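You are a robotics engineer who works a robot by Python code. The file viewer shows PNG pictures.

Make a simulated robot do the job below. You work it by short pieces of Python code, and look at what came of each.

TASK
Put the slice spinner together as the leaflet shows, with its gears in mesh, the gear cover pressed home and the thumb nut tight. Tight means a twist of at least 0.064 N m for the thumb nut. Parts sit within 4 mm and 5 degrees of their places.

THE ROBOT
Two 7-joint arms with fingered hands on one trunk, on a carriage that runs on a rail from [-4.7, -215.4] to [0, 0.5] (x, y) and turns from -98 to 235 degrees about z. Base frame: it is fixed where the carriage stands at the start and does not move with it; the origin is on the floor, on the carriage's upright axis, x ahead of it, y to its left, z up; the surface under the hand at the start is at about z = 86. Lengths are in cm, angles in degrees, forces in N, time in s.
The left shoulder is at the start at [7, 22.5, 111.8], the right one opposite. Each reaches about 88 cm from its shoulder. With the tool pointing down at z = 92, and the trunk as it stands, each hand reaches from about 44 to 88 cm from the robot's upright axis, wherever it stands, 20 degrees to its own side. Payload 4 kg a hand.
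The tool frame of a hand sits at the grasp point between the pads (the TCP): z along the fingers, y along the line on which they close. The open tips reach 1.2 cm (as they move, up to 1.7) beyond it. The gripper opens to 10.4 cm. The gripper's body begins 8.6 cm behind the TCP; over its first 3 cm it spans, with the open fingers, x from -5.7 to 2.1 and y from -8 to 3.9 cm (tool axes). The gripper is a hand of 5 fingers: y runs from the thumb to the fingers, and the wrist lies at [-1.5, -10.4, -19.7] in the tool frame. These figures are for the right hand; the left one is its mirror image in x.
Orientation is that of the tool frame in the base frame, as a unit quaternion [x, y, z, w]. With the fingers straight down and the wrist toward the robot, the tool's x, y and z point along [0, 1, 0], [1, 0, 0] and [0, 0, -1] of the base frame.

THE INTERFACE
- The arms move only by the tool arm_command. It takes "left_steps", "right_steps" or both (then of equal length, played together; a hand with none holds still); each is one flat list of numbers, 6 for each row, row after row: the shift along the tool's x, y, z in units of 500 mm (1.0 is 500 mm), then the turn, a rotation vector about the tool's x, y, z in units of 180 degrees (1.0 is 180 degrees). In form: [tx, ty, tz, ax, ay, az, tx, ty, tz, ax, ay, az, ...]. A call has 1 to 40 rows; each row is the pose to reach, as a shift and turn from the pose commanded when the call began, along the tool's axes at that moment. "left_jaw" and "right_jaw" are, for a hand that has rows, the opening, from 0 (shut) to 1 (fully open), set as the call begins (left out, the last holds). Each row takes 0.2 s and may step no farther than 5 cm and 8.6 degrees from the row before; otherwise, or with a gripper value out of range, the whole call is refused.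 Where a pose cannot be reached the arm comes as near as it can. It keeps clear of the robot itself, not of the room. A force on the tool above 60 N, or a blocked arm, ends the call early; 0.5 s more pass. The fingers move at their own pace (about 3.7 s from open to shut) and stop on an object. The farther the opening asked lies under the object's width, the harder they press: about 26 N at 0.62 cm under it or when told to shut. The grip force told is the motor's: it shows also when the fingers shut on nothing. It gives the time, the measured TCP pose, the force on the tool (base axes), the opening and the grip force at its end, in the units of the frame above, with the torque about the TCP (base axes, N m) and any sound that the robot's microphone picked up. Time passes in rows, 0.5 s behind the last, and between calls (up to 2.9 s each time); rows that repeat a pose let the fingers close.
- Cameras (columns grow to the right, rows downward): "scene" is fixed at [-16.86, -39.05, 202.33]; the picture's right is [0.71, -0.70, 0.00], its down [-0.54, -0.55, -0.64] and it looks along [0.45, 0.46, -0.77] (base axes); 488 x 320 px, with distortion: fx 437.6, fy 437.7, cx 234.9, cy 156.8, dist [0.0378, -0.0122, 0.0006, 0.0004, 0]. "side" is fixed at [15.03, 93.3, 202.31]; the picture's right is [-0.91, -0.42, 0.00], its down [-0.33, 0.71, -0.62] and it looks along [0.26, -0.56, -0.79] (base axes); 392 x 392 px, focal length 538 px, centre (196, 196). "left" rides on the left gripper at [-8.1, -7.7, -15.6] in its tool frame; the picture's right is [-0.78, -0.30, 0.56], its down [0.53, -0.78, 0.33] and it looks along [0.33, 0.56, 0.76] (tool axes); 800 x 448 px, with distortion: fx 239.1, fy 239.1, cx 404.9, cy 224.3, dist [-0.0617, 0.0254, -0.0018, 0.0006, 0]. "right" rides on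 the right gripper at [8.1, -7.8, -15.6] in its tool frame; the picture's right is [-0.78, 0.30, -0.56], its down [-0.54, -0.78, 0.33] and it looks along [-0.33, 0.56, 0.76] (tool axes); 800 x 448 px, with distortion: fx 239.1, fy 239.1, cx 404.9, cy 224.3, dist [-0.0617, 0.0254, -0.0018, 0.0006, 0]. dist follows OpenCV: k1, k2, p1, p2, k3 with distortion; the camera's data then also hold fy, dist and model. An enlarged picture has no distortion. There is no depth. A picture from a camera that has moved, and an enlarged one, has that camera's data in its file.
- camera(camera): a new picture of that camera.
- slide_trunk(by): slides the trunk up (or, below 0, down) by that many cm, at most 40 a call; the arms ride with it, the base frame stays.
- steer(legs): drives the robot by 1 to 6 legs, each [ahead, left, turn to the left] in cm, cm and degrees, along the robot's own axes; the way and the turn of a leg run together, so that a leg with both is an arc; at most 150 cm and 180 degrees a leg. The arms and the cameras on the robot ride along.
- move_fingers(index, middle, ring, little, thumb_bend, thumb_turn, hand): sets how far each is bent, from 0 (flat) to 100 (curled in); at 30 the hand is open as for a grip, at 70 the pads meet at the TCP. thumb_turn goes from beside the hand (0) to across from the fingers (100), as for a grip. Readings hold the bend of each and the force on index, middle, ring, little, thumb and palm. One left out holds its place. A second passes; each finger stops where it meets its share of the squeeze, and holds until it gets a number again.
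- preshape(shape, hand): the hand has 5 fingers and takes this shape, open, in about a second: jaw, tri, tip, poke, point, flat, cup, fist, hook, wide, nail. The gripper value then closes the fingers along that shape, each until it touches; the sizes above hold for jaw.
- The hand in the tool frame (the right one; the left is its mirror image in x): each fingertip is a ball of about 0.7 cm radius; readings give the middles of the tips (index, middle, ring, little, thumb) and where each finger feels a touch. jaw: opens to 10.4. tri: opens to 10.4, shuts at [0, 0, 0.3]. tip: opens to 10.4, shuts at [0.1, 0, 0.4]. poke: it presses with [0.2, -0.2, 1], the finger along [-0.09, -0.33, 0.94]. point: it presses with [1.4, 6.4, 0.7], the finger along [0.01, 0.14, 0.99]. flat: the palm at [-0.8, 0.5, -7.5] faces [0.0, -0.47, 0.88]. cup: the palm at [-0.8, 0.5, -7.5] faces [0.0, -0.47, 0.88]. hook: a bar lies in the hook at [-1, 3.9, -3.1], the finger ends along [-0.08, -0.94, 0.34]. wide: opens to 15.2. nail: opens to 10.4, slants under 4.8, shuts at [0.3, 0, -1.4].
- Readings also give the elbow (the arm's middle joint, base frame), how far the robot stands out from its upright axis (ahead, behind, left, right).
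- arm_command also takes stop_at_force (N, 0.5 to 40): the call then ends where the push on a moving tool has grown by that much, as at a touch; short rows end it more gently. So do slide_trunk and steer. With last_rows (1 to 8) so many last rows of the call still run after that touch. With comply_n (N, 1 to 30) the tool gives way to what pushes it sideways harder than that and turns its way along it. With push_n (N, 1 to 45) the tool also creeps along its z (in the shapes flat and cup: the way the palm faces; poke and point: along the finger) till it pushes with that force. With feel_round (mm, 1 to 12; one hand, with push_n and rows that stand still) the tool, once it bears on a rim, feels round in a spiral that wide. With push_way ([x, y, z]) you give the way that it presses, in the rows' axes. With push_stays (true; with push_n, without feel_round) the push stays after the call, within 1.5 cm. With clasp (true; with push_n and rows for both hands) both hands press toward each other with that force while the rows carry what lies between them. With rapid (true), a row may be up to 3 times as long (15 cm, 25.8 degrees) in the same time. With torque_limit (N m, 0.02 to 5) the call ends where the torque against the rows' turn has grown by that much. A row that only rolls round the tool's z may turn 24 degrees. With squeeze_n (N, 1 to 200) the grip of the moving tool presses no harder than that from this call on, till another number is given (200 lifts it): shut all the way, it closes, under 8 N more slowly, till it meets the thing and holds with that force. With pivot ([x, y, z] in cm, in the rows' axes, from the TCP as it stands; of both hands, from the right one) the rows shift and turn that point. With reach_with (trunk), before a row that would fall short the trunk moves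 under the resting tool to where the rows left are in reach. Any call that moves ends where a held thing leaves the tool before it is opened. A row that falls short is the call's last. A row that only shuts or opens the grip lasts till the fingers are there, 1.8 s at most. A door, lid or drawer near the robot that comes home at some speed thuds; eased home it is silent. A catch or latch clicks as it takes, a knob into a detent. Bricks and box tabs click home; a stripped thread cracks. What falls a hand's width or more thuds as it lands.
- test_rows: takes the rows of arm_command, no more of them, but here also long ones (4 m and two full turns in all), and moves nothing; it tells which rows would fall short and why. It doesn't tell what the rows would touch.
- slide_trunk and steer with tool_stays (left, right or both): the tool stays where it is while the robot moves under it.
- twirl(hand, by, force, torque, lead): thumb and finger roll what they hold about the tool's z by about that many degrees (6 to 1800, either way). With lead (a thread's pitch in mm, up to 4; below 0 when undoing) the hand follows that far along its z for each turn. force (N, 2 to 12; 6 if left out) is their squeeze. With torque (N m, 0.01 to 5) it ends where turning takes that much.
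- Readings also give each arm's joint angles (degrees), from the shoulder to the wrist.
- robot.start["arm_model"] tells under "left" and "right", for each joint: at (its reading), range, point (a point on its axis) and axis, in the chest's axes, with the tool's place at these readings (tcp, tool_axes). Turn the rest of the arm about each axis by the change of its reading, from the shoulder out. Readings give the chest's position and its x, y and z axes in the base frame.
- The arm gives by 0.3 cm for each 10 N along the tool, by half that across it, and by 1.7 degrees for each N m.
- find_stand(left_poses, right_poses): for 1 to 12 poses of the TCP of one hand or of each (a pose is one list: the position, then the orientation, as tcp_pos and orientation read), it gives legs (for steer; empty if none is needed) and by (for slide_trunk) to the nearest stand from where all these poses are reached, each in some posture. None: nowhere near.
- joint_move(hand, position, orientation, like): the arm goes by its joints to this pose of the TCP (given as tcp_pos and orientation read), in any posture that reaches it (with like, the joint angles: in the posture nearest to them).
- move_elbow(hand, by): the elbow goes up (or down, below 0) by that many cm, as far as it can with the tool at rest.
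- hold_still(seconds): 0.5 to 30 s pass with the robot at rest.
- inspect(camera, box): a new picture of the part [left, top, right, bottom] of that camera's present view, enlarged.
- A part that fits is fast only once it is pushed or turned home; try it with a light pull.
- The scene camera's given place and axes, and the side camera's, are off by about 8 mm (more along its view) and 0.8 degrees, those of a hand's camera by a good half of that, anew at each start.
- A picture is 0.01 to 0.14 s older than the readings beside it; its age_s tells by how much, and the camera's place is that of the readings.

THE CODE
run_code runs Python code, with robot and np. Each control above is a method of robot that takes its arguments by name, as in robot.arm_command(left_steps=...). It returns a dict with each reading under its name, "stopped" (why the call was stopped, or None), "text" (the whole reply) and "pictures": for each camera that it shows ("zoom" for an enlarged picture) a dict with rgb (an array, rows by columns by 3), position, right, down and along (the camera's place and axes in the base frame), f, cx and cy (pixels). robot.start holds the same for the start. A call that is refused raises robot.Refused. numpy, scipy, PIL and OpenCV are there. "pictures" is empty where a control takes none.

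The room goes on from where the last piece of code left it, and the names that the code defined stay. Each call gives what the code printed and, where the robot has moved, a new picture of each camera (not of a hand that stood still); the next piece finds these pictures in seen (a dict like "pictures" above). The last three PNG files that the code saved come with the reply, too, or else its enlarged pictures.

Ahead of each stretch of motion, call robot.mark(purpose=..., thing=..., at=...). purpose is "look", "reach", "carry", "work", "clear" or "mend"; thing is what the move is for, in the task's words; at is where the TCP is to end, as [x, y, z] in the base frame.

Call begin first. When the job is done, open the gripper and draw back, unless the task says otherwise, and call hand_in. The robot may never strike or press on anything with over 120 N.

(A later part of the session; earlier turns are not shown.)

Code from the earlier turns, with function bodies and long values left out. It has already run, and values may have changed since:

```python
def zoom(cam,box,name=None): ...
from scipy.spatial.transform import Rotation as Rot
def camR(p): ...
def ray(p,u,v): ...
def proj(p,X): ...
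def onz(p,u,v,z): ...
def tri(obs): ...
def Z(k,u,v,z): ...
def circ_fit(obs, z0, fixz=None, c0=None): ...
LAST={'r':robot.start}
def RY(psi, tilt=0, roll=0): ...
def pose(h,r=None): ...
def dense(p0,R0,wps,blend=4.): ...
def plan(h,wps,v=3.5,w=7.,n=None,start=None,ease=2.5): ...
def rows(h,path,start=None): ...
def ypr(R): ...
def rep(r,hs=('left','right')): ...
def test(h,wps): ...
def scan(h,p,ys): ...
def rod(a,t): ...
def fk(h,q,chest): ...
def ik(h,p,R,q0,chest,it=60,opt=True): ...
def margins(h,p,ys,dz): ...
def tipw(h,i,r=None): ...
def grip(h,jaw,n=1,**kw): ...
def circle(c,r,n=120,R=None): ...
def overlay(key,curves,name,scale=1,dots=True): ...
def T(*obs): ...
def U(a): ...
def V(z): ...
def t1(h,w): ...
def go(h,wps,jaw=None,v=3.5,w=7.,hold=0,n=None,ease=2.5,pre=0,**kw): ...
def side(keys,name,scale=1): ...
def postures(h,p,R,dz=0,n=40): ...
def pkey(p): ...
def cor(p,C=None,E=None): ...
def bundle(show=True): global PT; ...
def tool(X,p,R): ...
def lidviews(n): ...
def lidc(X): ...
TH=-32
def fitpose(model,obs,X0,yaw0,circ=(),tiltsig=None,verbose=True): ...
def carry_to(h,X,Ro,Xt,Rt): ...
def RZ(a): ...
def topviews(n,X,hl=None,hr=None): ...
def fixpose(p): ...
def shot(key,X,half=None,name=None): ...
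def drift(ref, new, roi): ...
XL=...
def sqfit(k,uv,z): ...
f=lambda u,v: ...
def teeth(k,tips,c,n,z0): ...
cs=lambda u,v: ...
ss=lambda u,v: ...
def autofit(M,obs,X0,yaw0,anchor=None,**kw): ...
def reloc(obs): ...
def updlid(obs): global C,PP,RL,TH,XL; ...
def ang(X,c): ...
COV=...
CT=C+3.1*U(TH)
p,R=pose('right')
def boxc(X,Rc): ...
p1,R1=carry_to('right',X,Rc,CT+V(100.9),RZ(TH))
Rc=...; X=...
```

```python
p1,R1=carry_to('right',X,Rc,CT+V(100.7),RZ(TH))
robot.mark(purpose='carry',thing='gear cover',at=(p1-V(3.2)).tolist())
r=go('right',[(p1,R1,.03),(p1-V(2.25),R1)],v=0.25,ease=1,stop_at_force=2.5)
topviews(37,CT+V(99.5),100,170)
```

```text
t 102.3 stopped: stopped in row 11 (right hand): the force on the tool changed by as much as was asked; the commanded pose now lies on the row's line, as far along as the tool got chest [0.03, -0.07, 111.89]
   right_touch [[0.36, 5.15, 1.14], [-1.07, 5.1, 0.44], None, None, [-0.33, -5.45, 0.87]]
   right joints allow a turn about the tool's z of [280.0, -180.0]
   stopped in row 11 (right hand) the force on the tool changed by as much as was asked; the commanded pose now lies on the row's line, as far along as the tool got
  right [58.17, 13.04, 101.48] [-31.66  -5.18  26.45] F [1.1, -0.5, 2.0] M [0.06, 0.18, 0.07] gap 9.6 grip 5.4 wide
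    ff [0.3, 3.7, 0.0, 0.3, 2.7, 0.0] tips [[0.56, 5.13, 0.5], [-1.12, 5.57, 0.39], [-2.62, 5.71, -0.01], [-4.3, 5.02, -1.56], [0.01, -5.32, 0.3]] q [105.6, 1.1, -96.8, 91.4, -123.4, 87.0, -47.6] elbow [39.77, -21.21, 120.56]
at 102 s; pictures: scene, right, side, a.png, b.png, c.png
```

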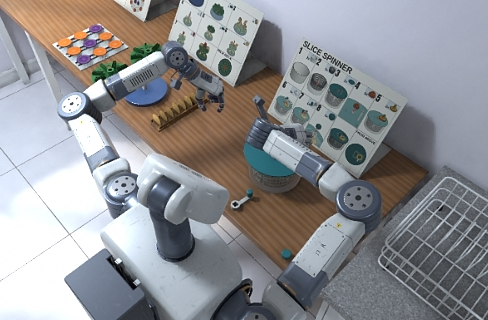

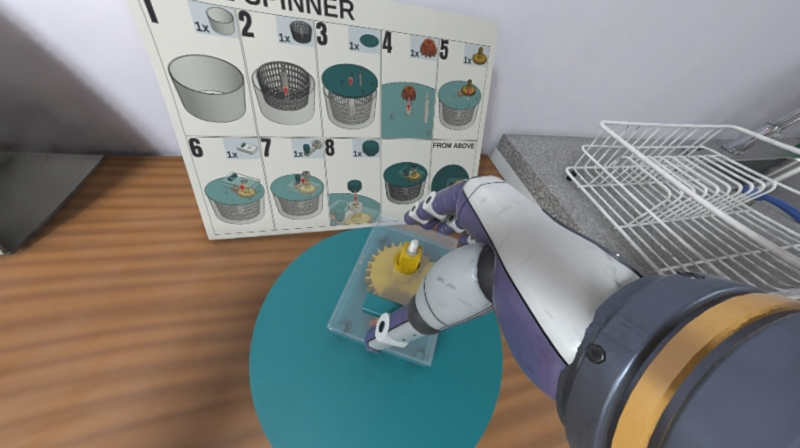

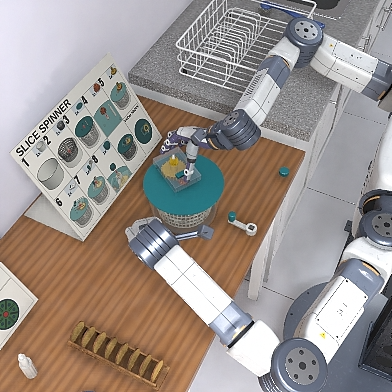

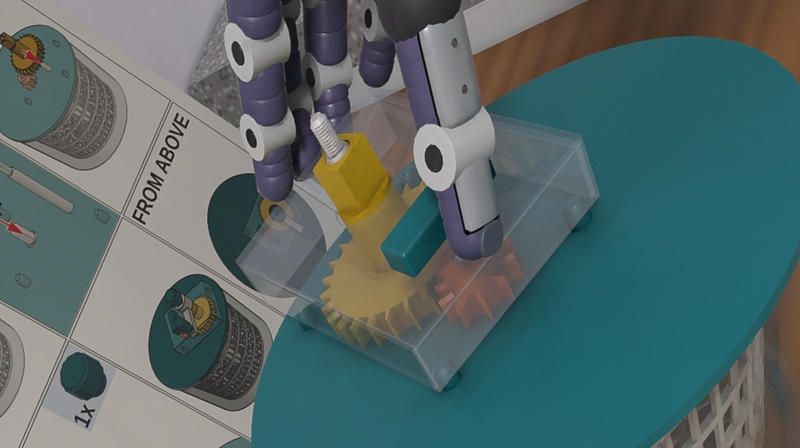

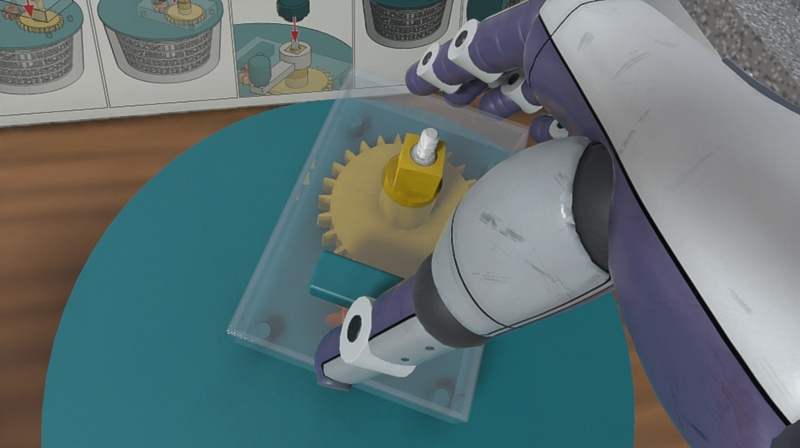

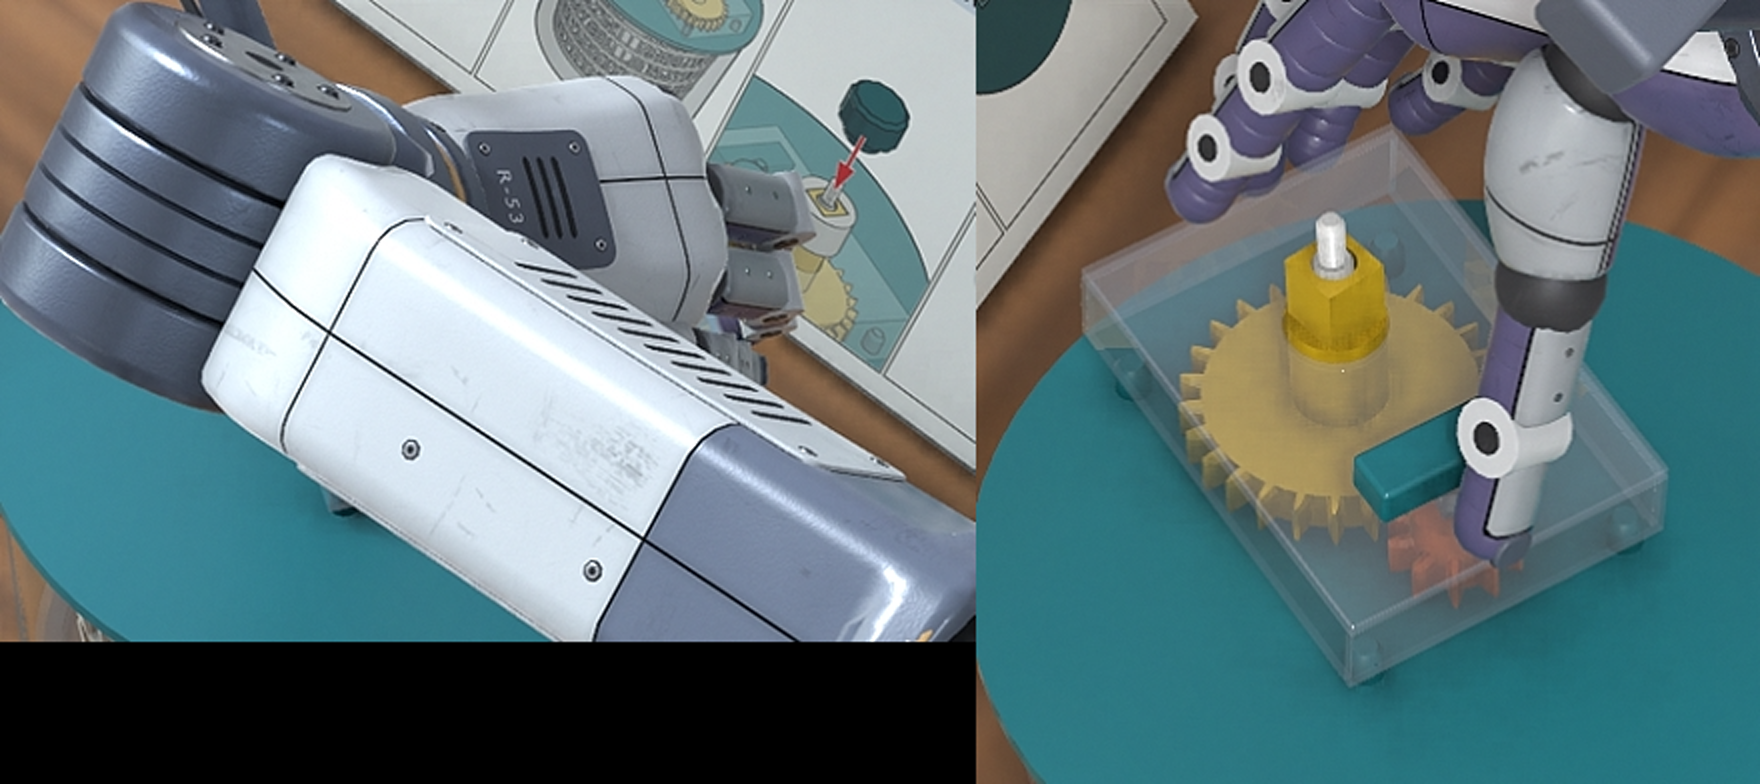

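```python
reloc([('nP','R37',430,134),('nA','R37',355,125),('nC','R37',264,329),('nD','R37',441,396)]);reloc([('nP','L37',316,118)])
X,Rc=fitpose(COV,[('c3','R37',226,331),('c2','R37',469,424),('c4','R37',351,72),('g4','R37',323,251),('g3','R37',310,286),('c4','S37')+ss(1081,270),('b4','S37')+ss(1084,334),('c1','S37')+ss(1390,126),('c3','S37')+ss(1347,630),('b3','S37')+ss(1350,688),('b2','S37')+ss(1665,529),('c2','S37')+ss(1669,470),('g4','S37')+ss(1353,455),('g3','S37')+ss(1383,495),('c4','L37',234,258),('c3','L37',413,351),('b3','L37',440,393),('b2','L37',600,196),('c2','L37',581,136),('g4','L37',381,249),('g3','L37',399,256)],CT+V(98.3),TH)
print(CT,TH,XL,[(X+Rc.apply(COV[n]))[2].round(2) for n in('b1','b2','b3','b4')])
for i in range(5): print(i,Rc.inv().apply(tipw('right',i)-X).round(2))
shot('L37a',PT['nA'],None,'a.png');shot('R37a',PT['nA'],None,'b.png');shot('R37c',(PT['nC']+PT['nD'])/2,80,'c.png')
```

```text
reloc [ 0.14 -0.11  0.18 -0.01 -0.06 -0.03] before [ 3. -7.  3. -9.  2. -6.  3. -7.] after [ 0.4 -0.2  1.3 -3.5 -0.8  0.6  0.2 -0.4]
reloc [ 0.05  0.01  0.06 -0.11 -0.03  0.11] before [-5. -1.] after [-0.7 -0.1]
pos [57.99 12.86 98.38] tilt about x,y [-2.9  -4.47] yaw -31.84 res [ 0.2  1.  -2.3 -1.1  0.9 -4.3  0.1 -1.1 -1.8  0.  -0.4  0.2 -1.1 -1.5  0.9 -1.   1.7 -0.4 -0.6 -0.3 -1.4  0.3 -0.5  0.3 -0.9  1.2 -0.6  1.2  3.1  3.8 -0.1
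 -3.3  0.  -0.4  1.7 -1.   2.6  0.  -1.6 -1.3  3.1  0.8 -0. ]
[57.944 12.839  0.   ] -31.55 [55.302 14.461 97.331] [np.float64(98.89), np.float64(97.88), np.float64(97.87), np.float64(98.87)]
0 [5.48 0.98 2.88]
1 [ 5.92 -0.57  2.22]
2 [ 6.06 -2.09  1.91]
3 [ 5.38 -4.29  2.54]
4 [-4.97  0.37  2.84]
at 102 s; pictures: a.png, b.png, c.png
```

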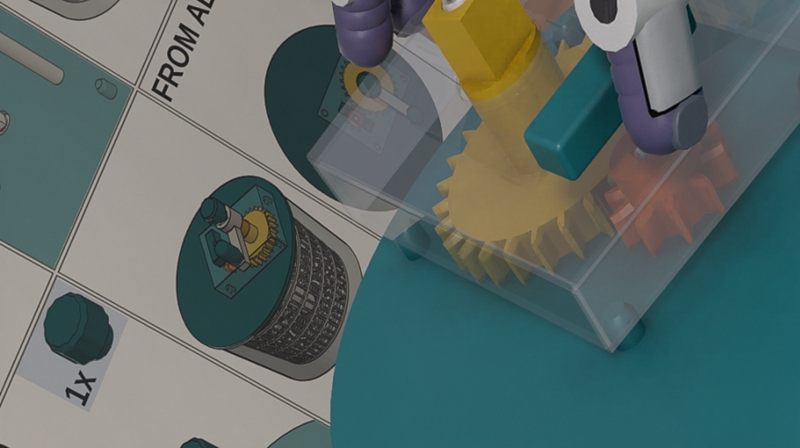

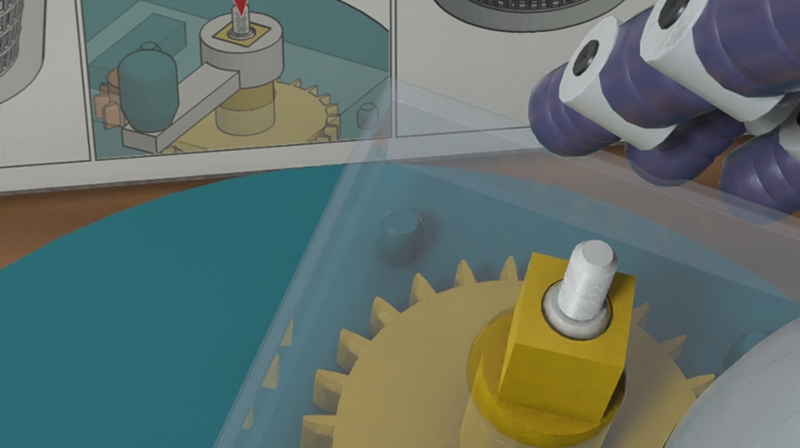

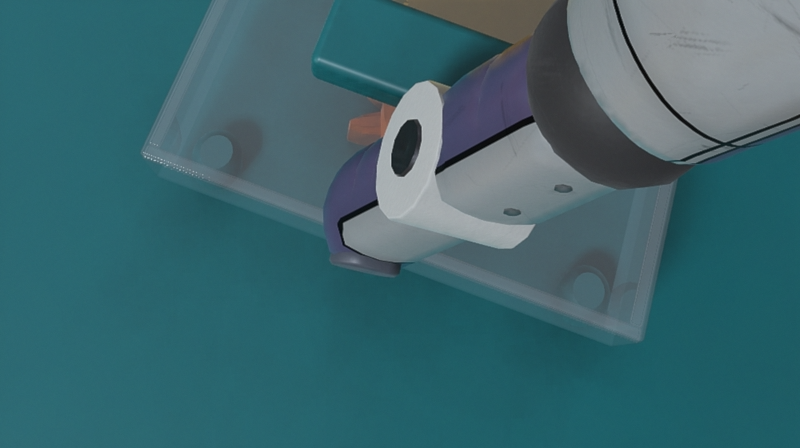

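```python
p,R=pose('right'); piv=X+Rc.apply([-5.1,0,0]); D=Rot.from_rotvec(np.radians(5.3)*U(TH+90))
p1=piv+D.apply(p-piv); R1=D*R; print(p1,ypr(R1),p1+R1.apply([-1.1,5.6,.4])-tipw('right',1))
r=go('right',[(p1,R1)],v=0.2,w=1.2,ease=1,stop_at_force=5)
topviews(38,CT+V(99.5),100,170)
```

```text
[ 58.433  12.879 100.99 ] [-31.65   0.12  26.44] [ 0.253 -0.129 -1.008]
t 104.3 stopped: stopped in row 6 (right hand): the held thing left the tool; the commanded pose is now the measured one chest [0.02, -0.02, 111.88]
   right joints allow a turn about the tool's z of [270.0, -190.0]
   stopped in row 6 (right hand) the held thing left the tool; the commanded pose is now the measured one
  right [58.28, 12.93, 100.81] [-31.69  -0.37  26.28] F [0.0, -0.4, -0.9] M [0.01, -0.03, 0.01] gap 9.44 grip 0.0 wide
    ff [0.0, 0.1, 0.1, 0.0, 0.0, 0.0] tips [[0.57, 5.59, 0.32], [-1.08, 5.69, 0.3], [-2.62, 5.71, -0.01], [-4.25, 5.4, -1.78], [-0.02, -5.75, 0.22]] q [104.1, 2.3, -95.3, 89.9, -120.6, 85.2, -49.3] elbow [40.0, -21.87, 120.07]
at 104 s; pictures: scene, right, side, a.png, b.png, c.png
```

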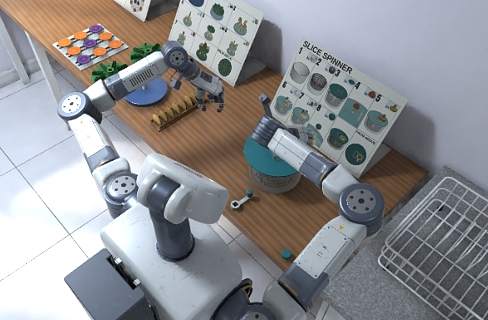

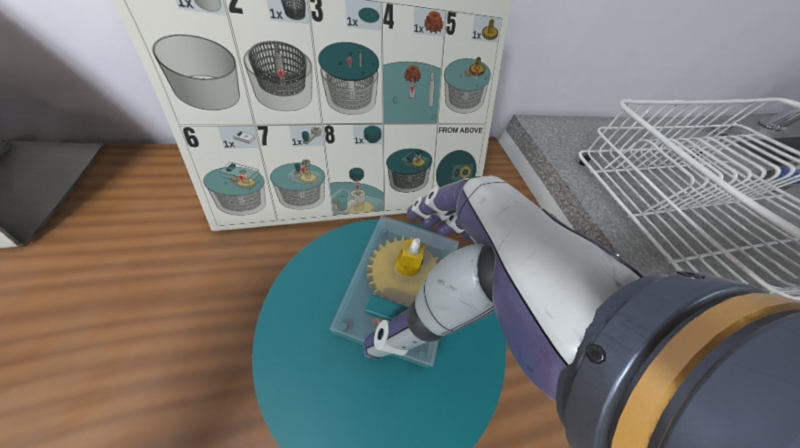

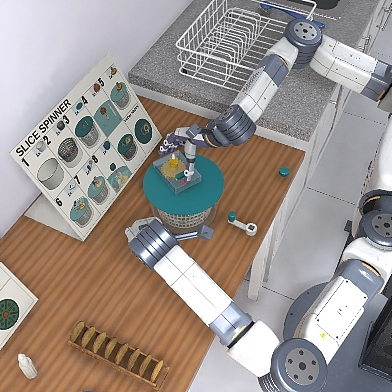

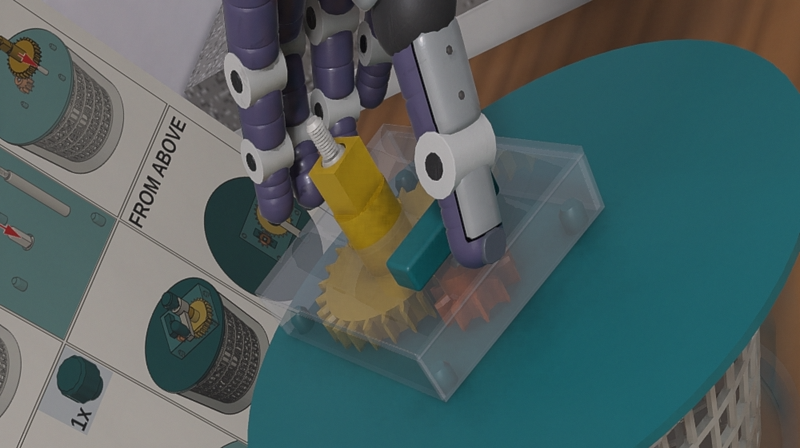

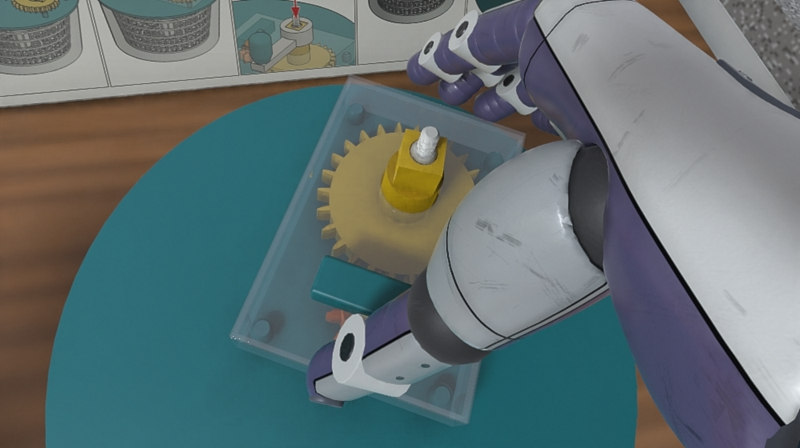

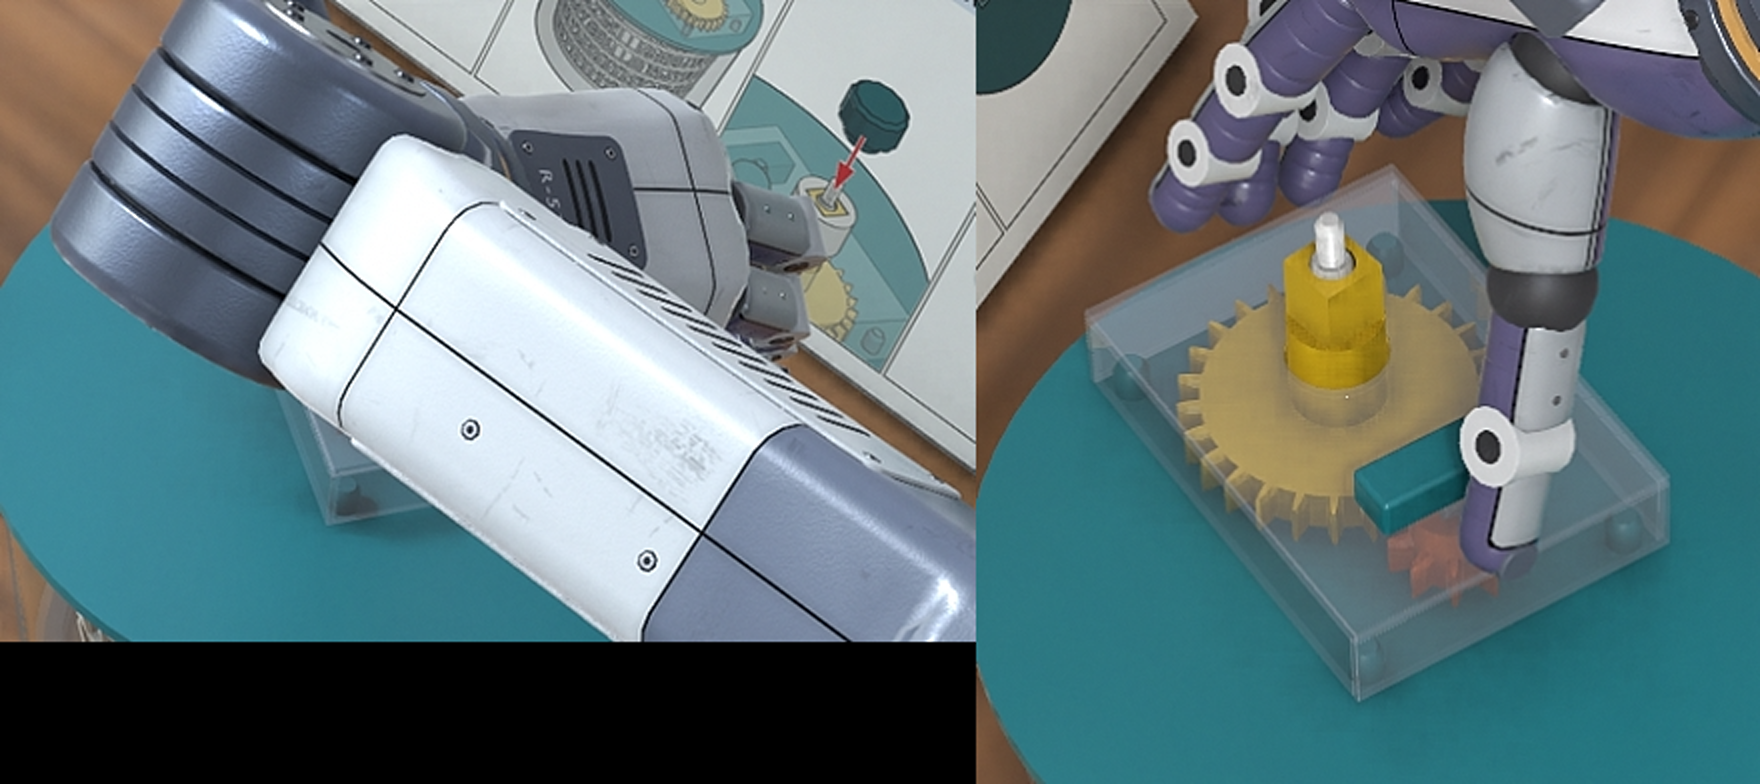

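```python
reloc([('nP','R38',430,133),('nC','R38',261,327),('nD','R38',439,394)]);reloc([('nP','L38',313,122)])
X,Rc=fitpose(COV,[('c3','R38',229,337),('c2','R38',469,426),('c4','R38',351,74),('g4','R38',325,255),('g3','R38',312,289),('c4','S38')+ss(1085,314),('b4','S38')+ss(1089,377),('c1','S38')+ss(1394,164),('c3','S38')+ss(1354,644),('b3','S38')+ss(1358,702),('b2','S38')+ss(1669,541),('c2','S38')+ss(1672,481),('g4','S38')+ss(1354,472),('g3','S38')+ss(1386,510),('c4','L38',254,294),('c3','L38',418,361),('b3','L38',445,402),('b2','L38',605,206),('c2','L38',583,147),('g4','L38',386,262),('g3','L38',404,269),('b2','C38')+cs(327,526),('c2','C38')+cs(330,476)],CT+V(97.6),TH)
print(CT,TH,XL,[(X+Rc.apply(COV[n]))[2].round(2) for n in('b1','b2','b3','b4')])
for i in range(5): print(i,Rc.inv().apply(tipw('right',i)-X).round(2))
print(t1('right',[(CT+V(102),RY(TH)),(CT+V(100),RY(TH))]))
```

```text
reloc [ 0.03 -0.12  0.05 -0.02  0.02  0.05] before [ 3. -3.  3. -2.  5. -2.] after [-0.1 -0.5 -0.1  0.1  1.3 -0.2]
reloc [ 0.01 -0.03  0.08 -0.14 -0.04  0.  ] before [-3. -5.] after [-0.4 -0.5]
pos [57.88 12.82 97.45] tilt about x,y [-0.03  0.02] yaw -31.46 res [-0.5 -0.8 -2.3 -1.5 -1.2 -0.1 -1.  -0.6 -2.2  1.2 -0.5 -1.7  0.6 -0.4 -1.1 -0.2  0.4 -3.6 -0.  -0.5  0.1  0.6 -1.1 -1.9 -1.  -0.5 -1.6 -1.3  2.7 -1.3  0.
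 -5.4  2.9 -0.4  2.2  0.   2.3  0.2  0.5  1.9  3.5  1.  -0.6  0.2  0.9 -1.   0. ]
[57.944 12.839  0.   ] -31.55 [55.302 14.461 97.331] [np.float64(97.46), np.float64(97.46), np.float64(97.45), np.float64(97.45)]
0 [5.88 0.93 3.36]
1 [ 5.98 -0.55  2.64]
2 [ 5.99 -2.07  2.24]
3 [ 5.67 -4.32  3.1 ]
4 [-5.46  0.41  3.11]
every row is in reach
at 104 s; pictures: scene, side
```

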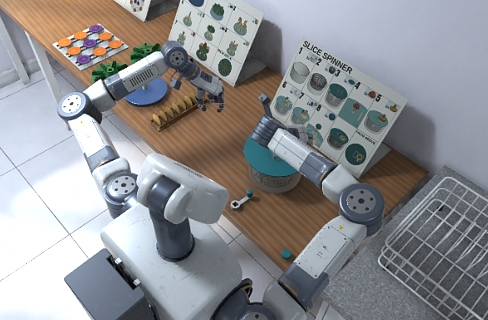

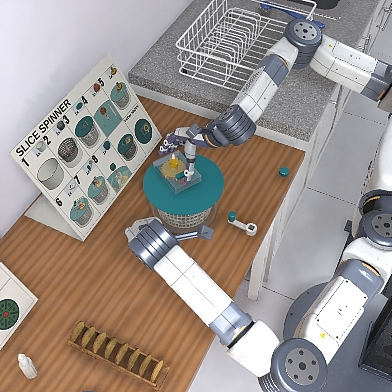

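```python
q=X*[1,1,0]+0.15*U(TH+90)
robot.mark(purpose='work',thing='gear cover',at=(q+V(100.5)).tolist())
r=go('right',[(q+V(101.7),RY(TH))],v=0.5,w=7,ease=1.5)
r=go('right',[(q+V(100.3),RY(TH))],jaw=0.51,v=0.17,ease=1,stop_at_force=3)
for i in range(5): print(i,Rc.inv().apply(tipw('right',i)-X).round(2))
topviews(39,CT+V(99.5),100,170)
```

```text
t 105.9 stopped: None chest [0.01, -0.02, 111.89]
   right joints allow a turn about the tool's z of [20.0, -90.0]
  right [57.76, 13.11, 101.95] [-31.59  -0.     0.  ] F [0.7, 0.7, 0.7] M [-0.02, 0.02, 0.01] gap 9.41 grip 0.0 wide
    ff [0.0, 0.0, 0.1, 0.0, 0.0, 0.0] tips [[0.57, 5.59, 0.32], [-1.06, 5.59, 0.32], [-2.62, 5.71, -0.01], [-4.32, 5.62, -1.83], [0.03, -5.84, 0.19]] q [108.0, -12.3, -96.5, 64.6, -105.4, 99.0, -75.3] elbow [38.39, -13.25, 121.46]
t 108.1 stopped: stopped in row 9 (right hand): the force on the tool changed by as much as was asked; the commanded pose now lies on the row's line, as far along as the tool got chest [0.0, -0.03, 111.88]
   right_touch [None, [-0.88, 4.74, 1.22], None, None, None]
   right joints allow a turn about the tool's z of [20.0, -90.0]
   heard snap
   stopped in row 9 (right hand) the force on the tool changed by as much as was asked; the commanded pose now lies on the row's line, as far along as the tool got
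  right [58.0, 12.83, 100.84] [-31.43  -0.21   0.14] F [1.4, 0.6, 1.3] M [-0.03, -0.05, 0.02] gap 7.64 grip 0.1 wide
    ff [0.0, 1.2, 0.0, 0.0, 0.0, 0.0] tips [[0.67, 4.58, 0.36], [-1.07, 4.55, 0.42], [-2.75, 4.51, -0.08], [-4.24, 4.72, -1.38], [0.0, -4.66, 0.3]] q [107.1, -12.0, -97.3, 65.1, -106.1, 98.2, -74.8] elbow [38.54, -13.57, 121.23]
0 [4.68 0.75 3.04]
1 [ 4.65 -0.99  2.98]
2 [ 4.61 -2.68  3.47]
3 [ 4.82 -4.17  4.77]
4 [-4.56  0.07  3.07]
at 108 s; pictures: scene, right, side, a.png, b.png, c.png
```

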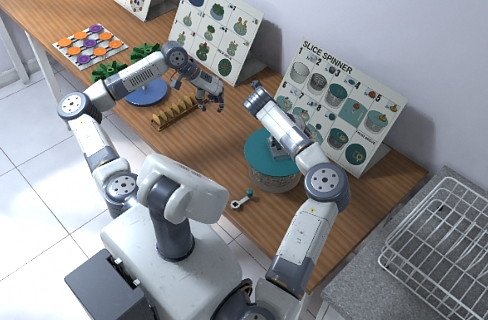

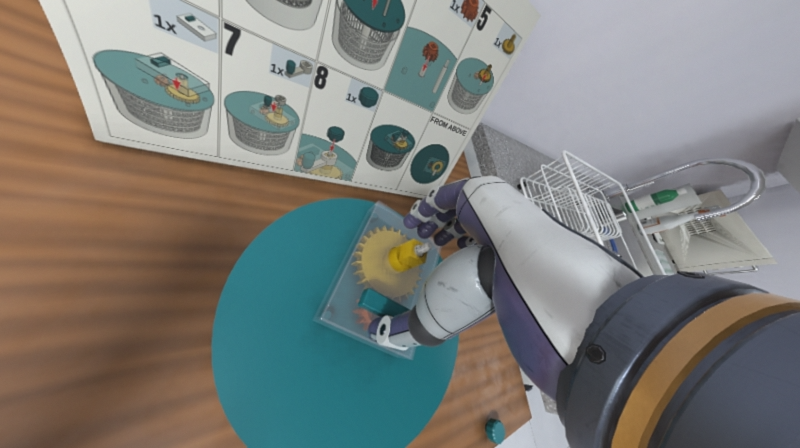

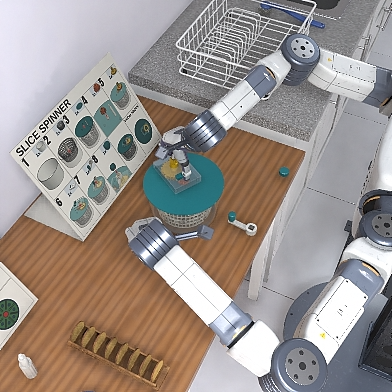

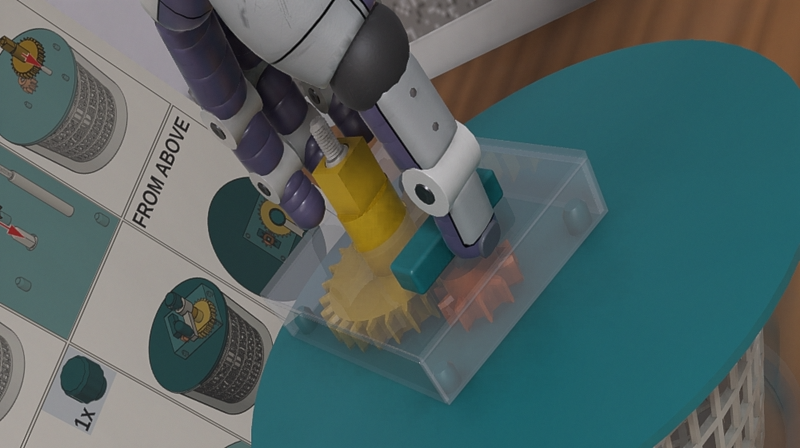

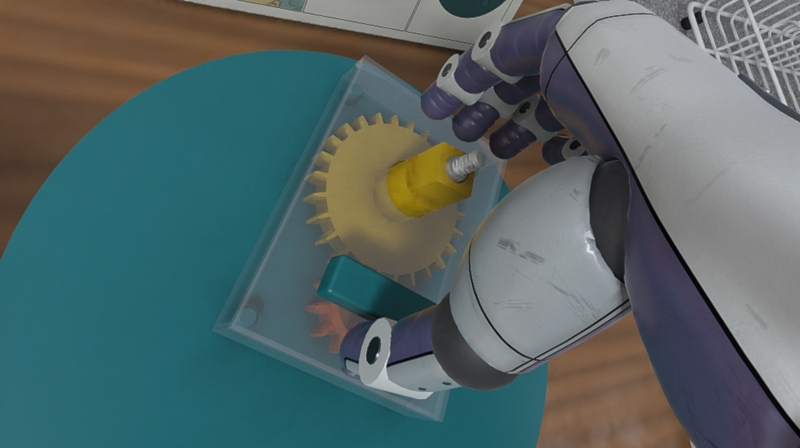

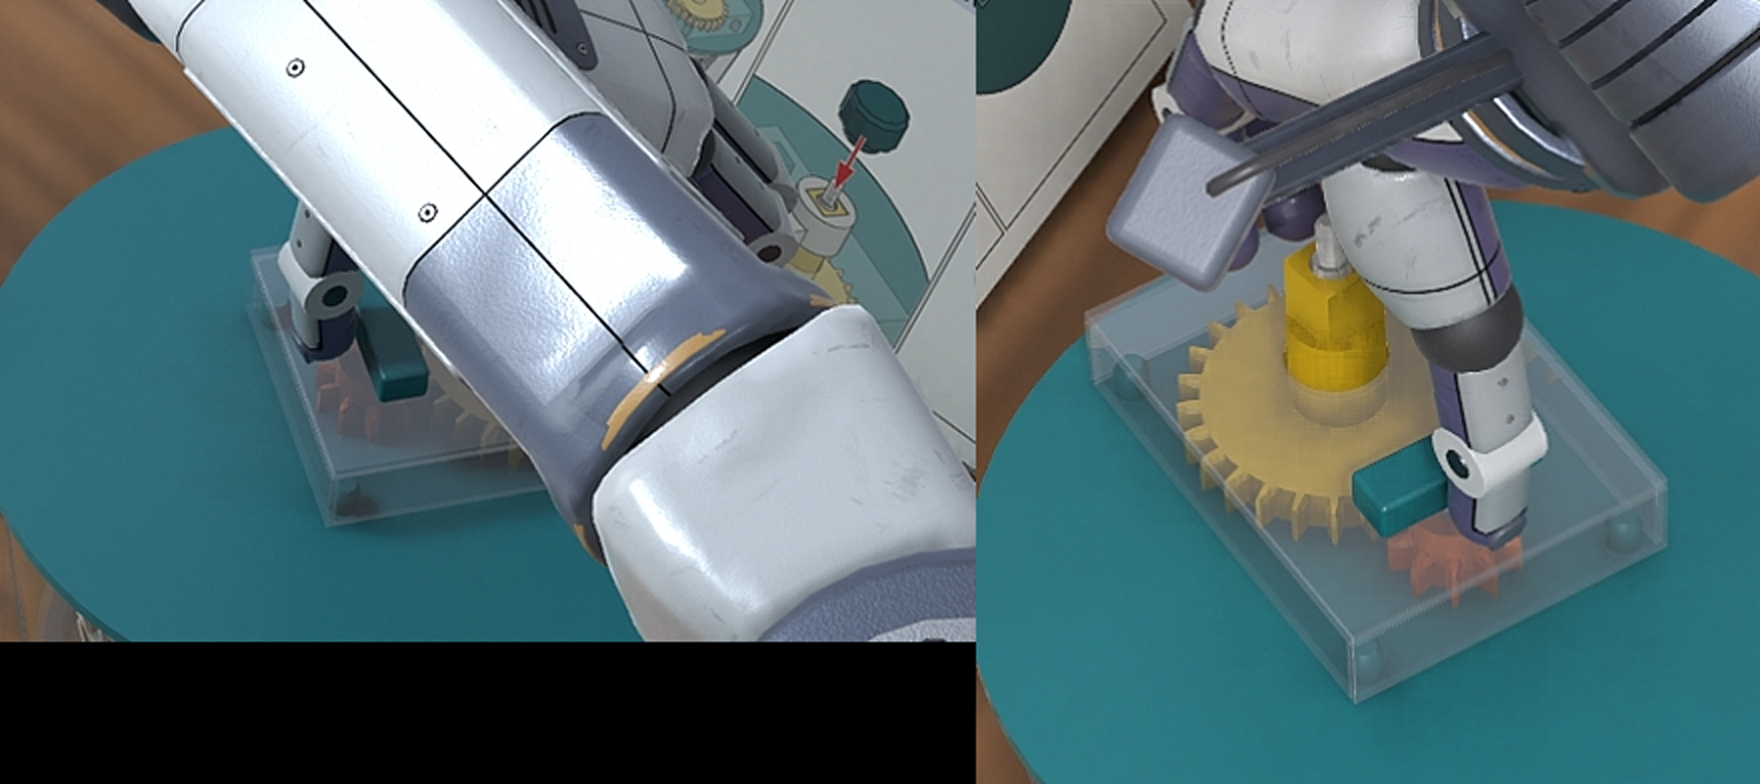

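```python
r=rep(robot.arm_command(right_steps=[0.]*6*8,push_n=20),('right',))
topviews(40,CT+V(99.5),100,170)
```

```text
t 110.1 stopped: None chest [-0.22, -0.08, 111.72]
   left_mean force [-0.05, -0.21, 0.07]
   right_mean force [1.44, 0.02, 16.85]
   right_touch [None, [-1.18, 4.6, 1.1], None, None, [0.41, -5.28, 1.11]]
   right joints allow a turn about the tool's z of [20.0, -90.0]
  right [58.11, 12.71, 100.78] [-31.85  -0.63   0.43] F [0.9, -0.6, 19.6] M [-0.03, 0.02, -0.12] gap 7.94 grip 0.1 wide
    ff [0.0, 11.2, 0.0, 0.0, 9.6, 0.1] tips [[0.67, 4.58, 0.36], [-1.07, 4.55, 0.42], [-2.75, 4.51, -0.08], [-4.24, 4.72, -1.38], [0.13, -4.78, 0.45]] q [106.9, -12.2, -97.5, 64.6, -106.4, 97.9, -74.6] elbow [38.62, -13.35, 120.95]
at 110 s; pictures: scene, side, a.png, b.png, c.png
```

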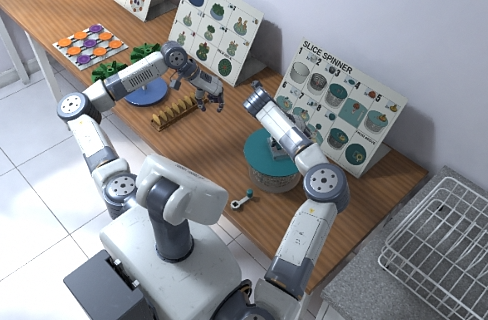

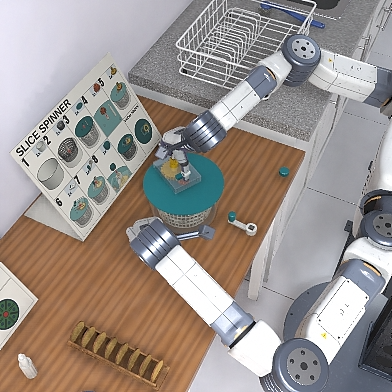

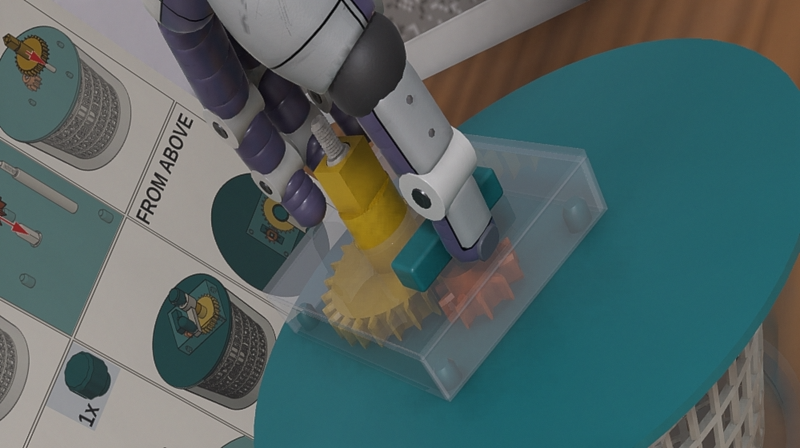

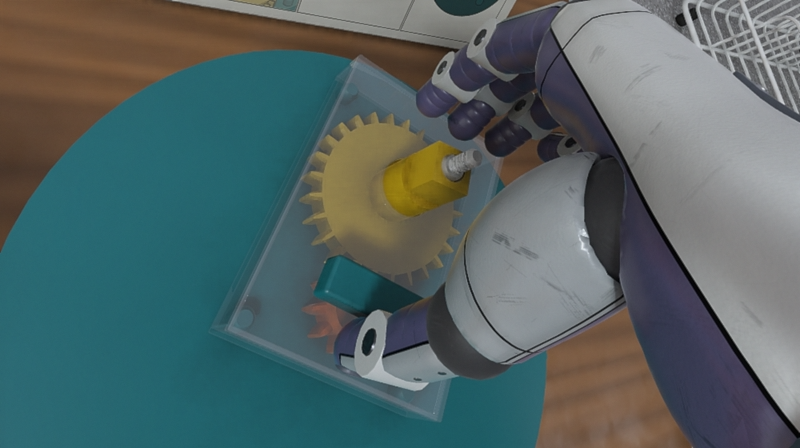

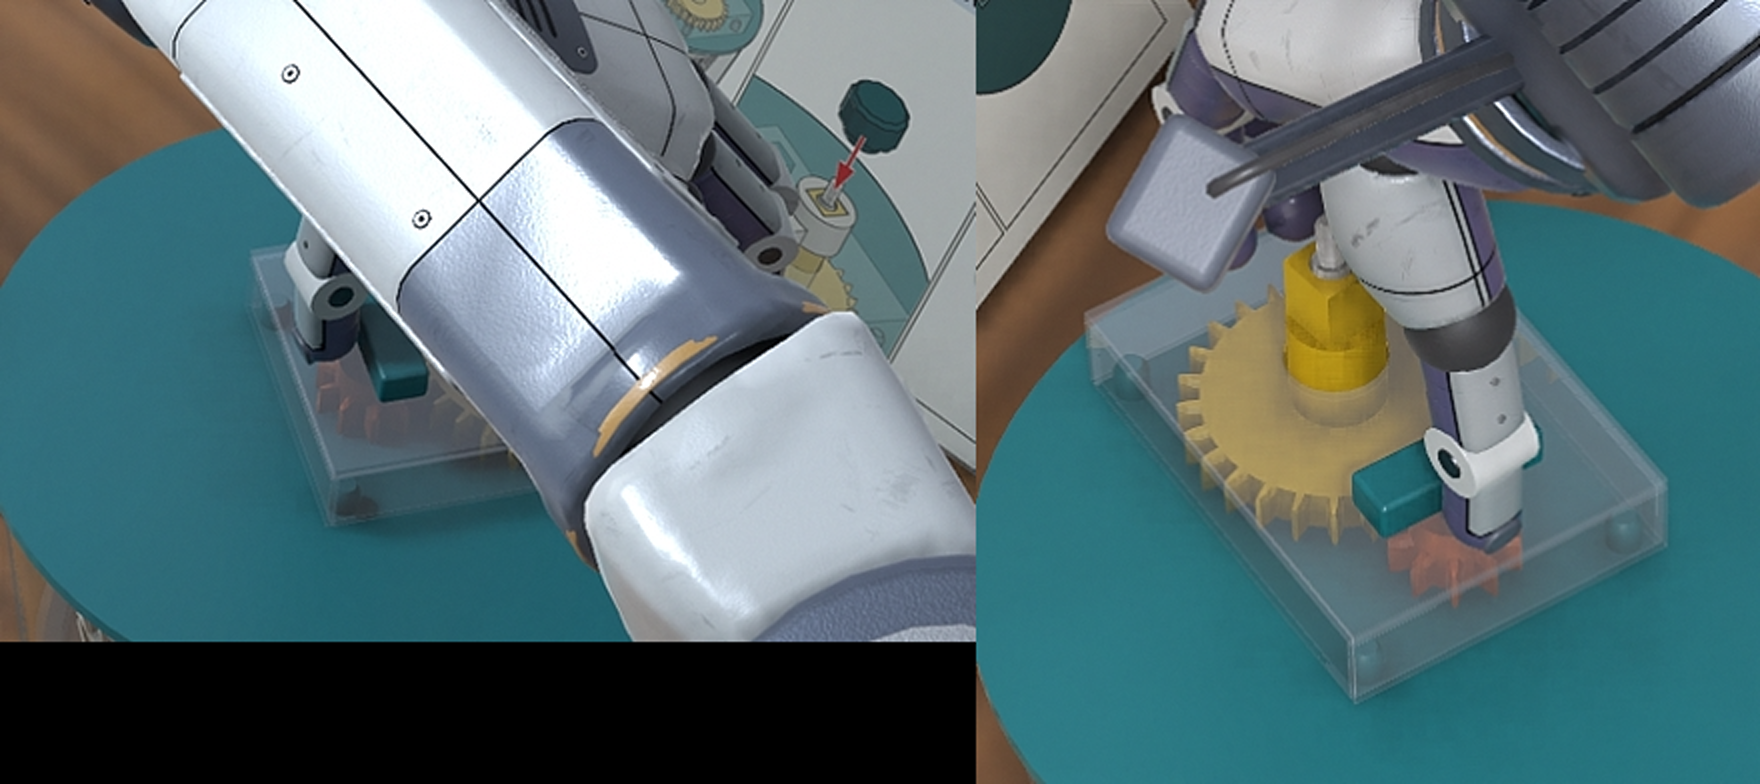

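```python
p,R=pose('right')
r=go('right',[(p+V(1.2),R)],v=0.7,ease=1)
r=go('right',[(q+V(100.6),RY(TH),.2),(q+V(98.7),RY(TH))],jaw=0.78,pre=1,v=0.5,ease=1,stop_at_force=5)
print(r['stopped'])
if r['stopped'] is None:
    r=grip('right',0.66,2,squeeze_n=9)
    shot('S41a',CT+V(98));shot('L41a',CT+V(98),100)
    p,R=pose('right')
    r=go('right',[(p+V(0.35),R)],v=0.12,ease=1,hold=3)
    shot('S41b',CT+V(98));shot('L41b',CT+V(98),100);side(['S41a','S41b'],'a.png',2);side(['L41a','L41b'],'b.png')
    print('cover',drift('S41a','S41b',(175,190,235,260)),'lid edge',drift('S41a','S41b',(290,70,392,150)))
```

```text
t 111.2 stopped: None chest [-0.09, 0.03, 111.79]
   right_touch [None, [-0.93, 4.7, 1.31], None, None, None]
   right joints allow a turn about the tool's z of [20.0, -90.0]
  right [58.22, 12.83, 100.92] [-31.59  -0.26  -0.01] F [0.0, -0.6, 2.1] M [-0.09, -0.08, -0.03] gap 7.91 grip 0.0 wide
    ff [0.0, 1.7, 0.1, 0.1, 0.0, 0.1] tips [[0.67, 4.58, 0.36], [-1.08, 4.54, 0.49], [-2.75, 4.51, -0.08], [-4.24, 4.72, -1.38], [0.0, -4.6, 0.25]] q [107.2, -12.2, -97.4, 64.6, -106.0, 98.1, -74.9] elbow [38.33, -13.34, 121.2]
t 113.3 stopped: None chest [-0.05, 0.05, 111.79]
   right joints allow a turn about the tool's z of [20.0, -90.0]
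  right [57.75, 12.87, 98.63] [-31.49  -0.21   0.14] F [0.2, -0.7, -0.6] M [0.0, 0.01, -0.05] gap 11.82 grip 0.1 wide
    ff [0.0, 0.0, 0.0, 0.0, 0.0, 0.0] tips [[0.58, 6.63, -0.16], [-1.07, 6.68, 0.01], [-2.68, 6.7, -0.4], [-4.28, 6.31, -2.35], [-0.01, -6.75, -0.24]] q [103.1, -11.8, -95.6, 66.1, -110.3, 99.2, -73.7] elbow [39.16, -13.62, 119.19]
None
t 114.7 stopped: None chest [-0.05, 0.03, 111.79]
   left_mean force [0.28, -0.05, 0.0]
   right_mean force [0.92, -0.65, 0.98]
   right_touch [[0.71, 5.47, -0.84], [-1.1, 5.52, 0.33], [-2.77, 5.56, -0.32], None, [0.01, -5.31, -0.87]]
   right joints allow a turn about the tool's z of [20.0, -90.0]
  right [57.92, 13.02, 98.72] [-31.49  -0.21   0.14] F [0.5, -1.0, 2.0] M [0.07, 0.06, 0.0] gap 10.84 grip 9.0 wide
    ff [6.5, 2.6, 0.7, 0.0, 8.4, 0.1] tips [[0.6, 6.17, 0.08], [-1.13, 6.0, 0.34], [-2.74, 6.12, -0.03], [-4.37, 5.38, -1.72], [-0.08, -6.06, 0.1]] q [103.2, -11.9, -95.6, 66.1, -110.3, 99.2, -73.7] elbow [39.25, -13.75, 119.08]
t 116.5 stopped: None chest [0.04, 0.09, 111.8]
   left_mean force [-0.56, -0.14, -0.15]
   right_mean force [0.35, -0.13, -2.35]
   right_touch [[0.69, 5.35, -0.95], [-1.08, 5.54, 0.3], [-2.67, 5.52, -0.07], None, [-0.02, -5.38, -0.8]]
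   right joints allow a turn about the tool's z of [20.0, -90.0]
  right [57.79, 12.96, 98.82] [-31.49  -0.11   0.2 ] F [0.7, -0.8, -1.6] M [-0.03, -0.03, -0.03] gap 10.91 grip 8.8 wide
    ff [2.9, 1.0, 0.4, 0.0, 3.0, 0.0] tips [[0.6, 6.17, 0.08], [-1.09, 6.07, 0.27], [-2.74, 6.12, -0.03], [-4.37, 5.38, -1.72], [0.0, -6.23, 0.13]] q [103.4, -11.9, -95.4, 65.9, -110.1, 99.3, -73.9] elbow [39.14, -13.33, 119.15]
cover ((0.5516251182603398, -0.7515539583370128), 0.8889593199447349) lid edge ((-1.7013496740920289, -5.3182219560026525), 0.674969532975444)
at 117 s; pictures: scene, right, side, a.png, b.png
```

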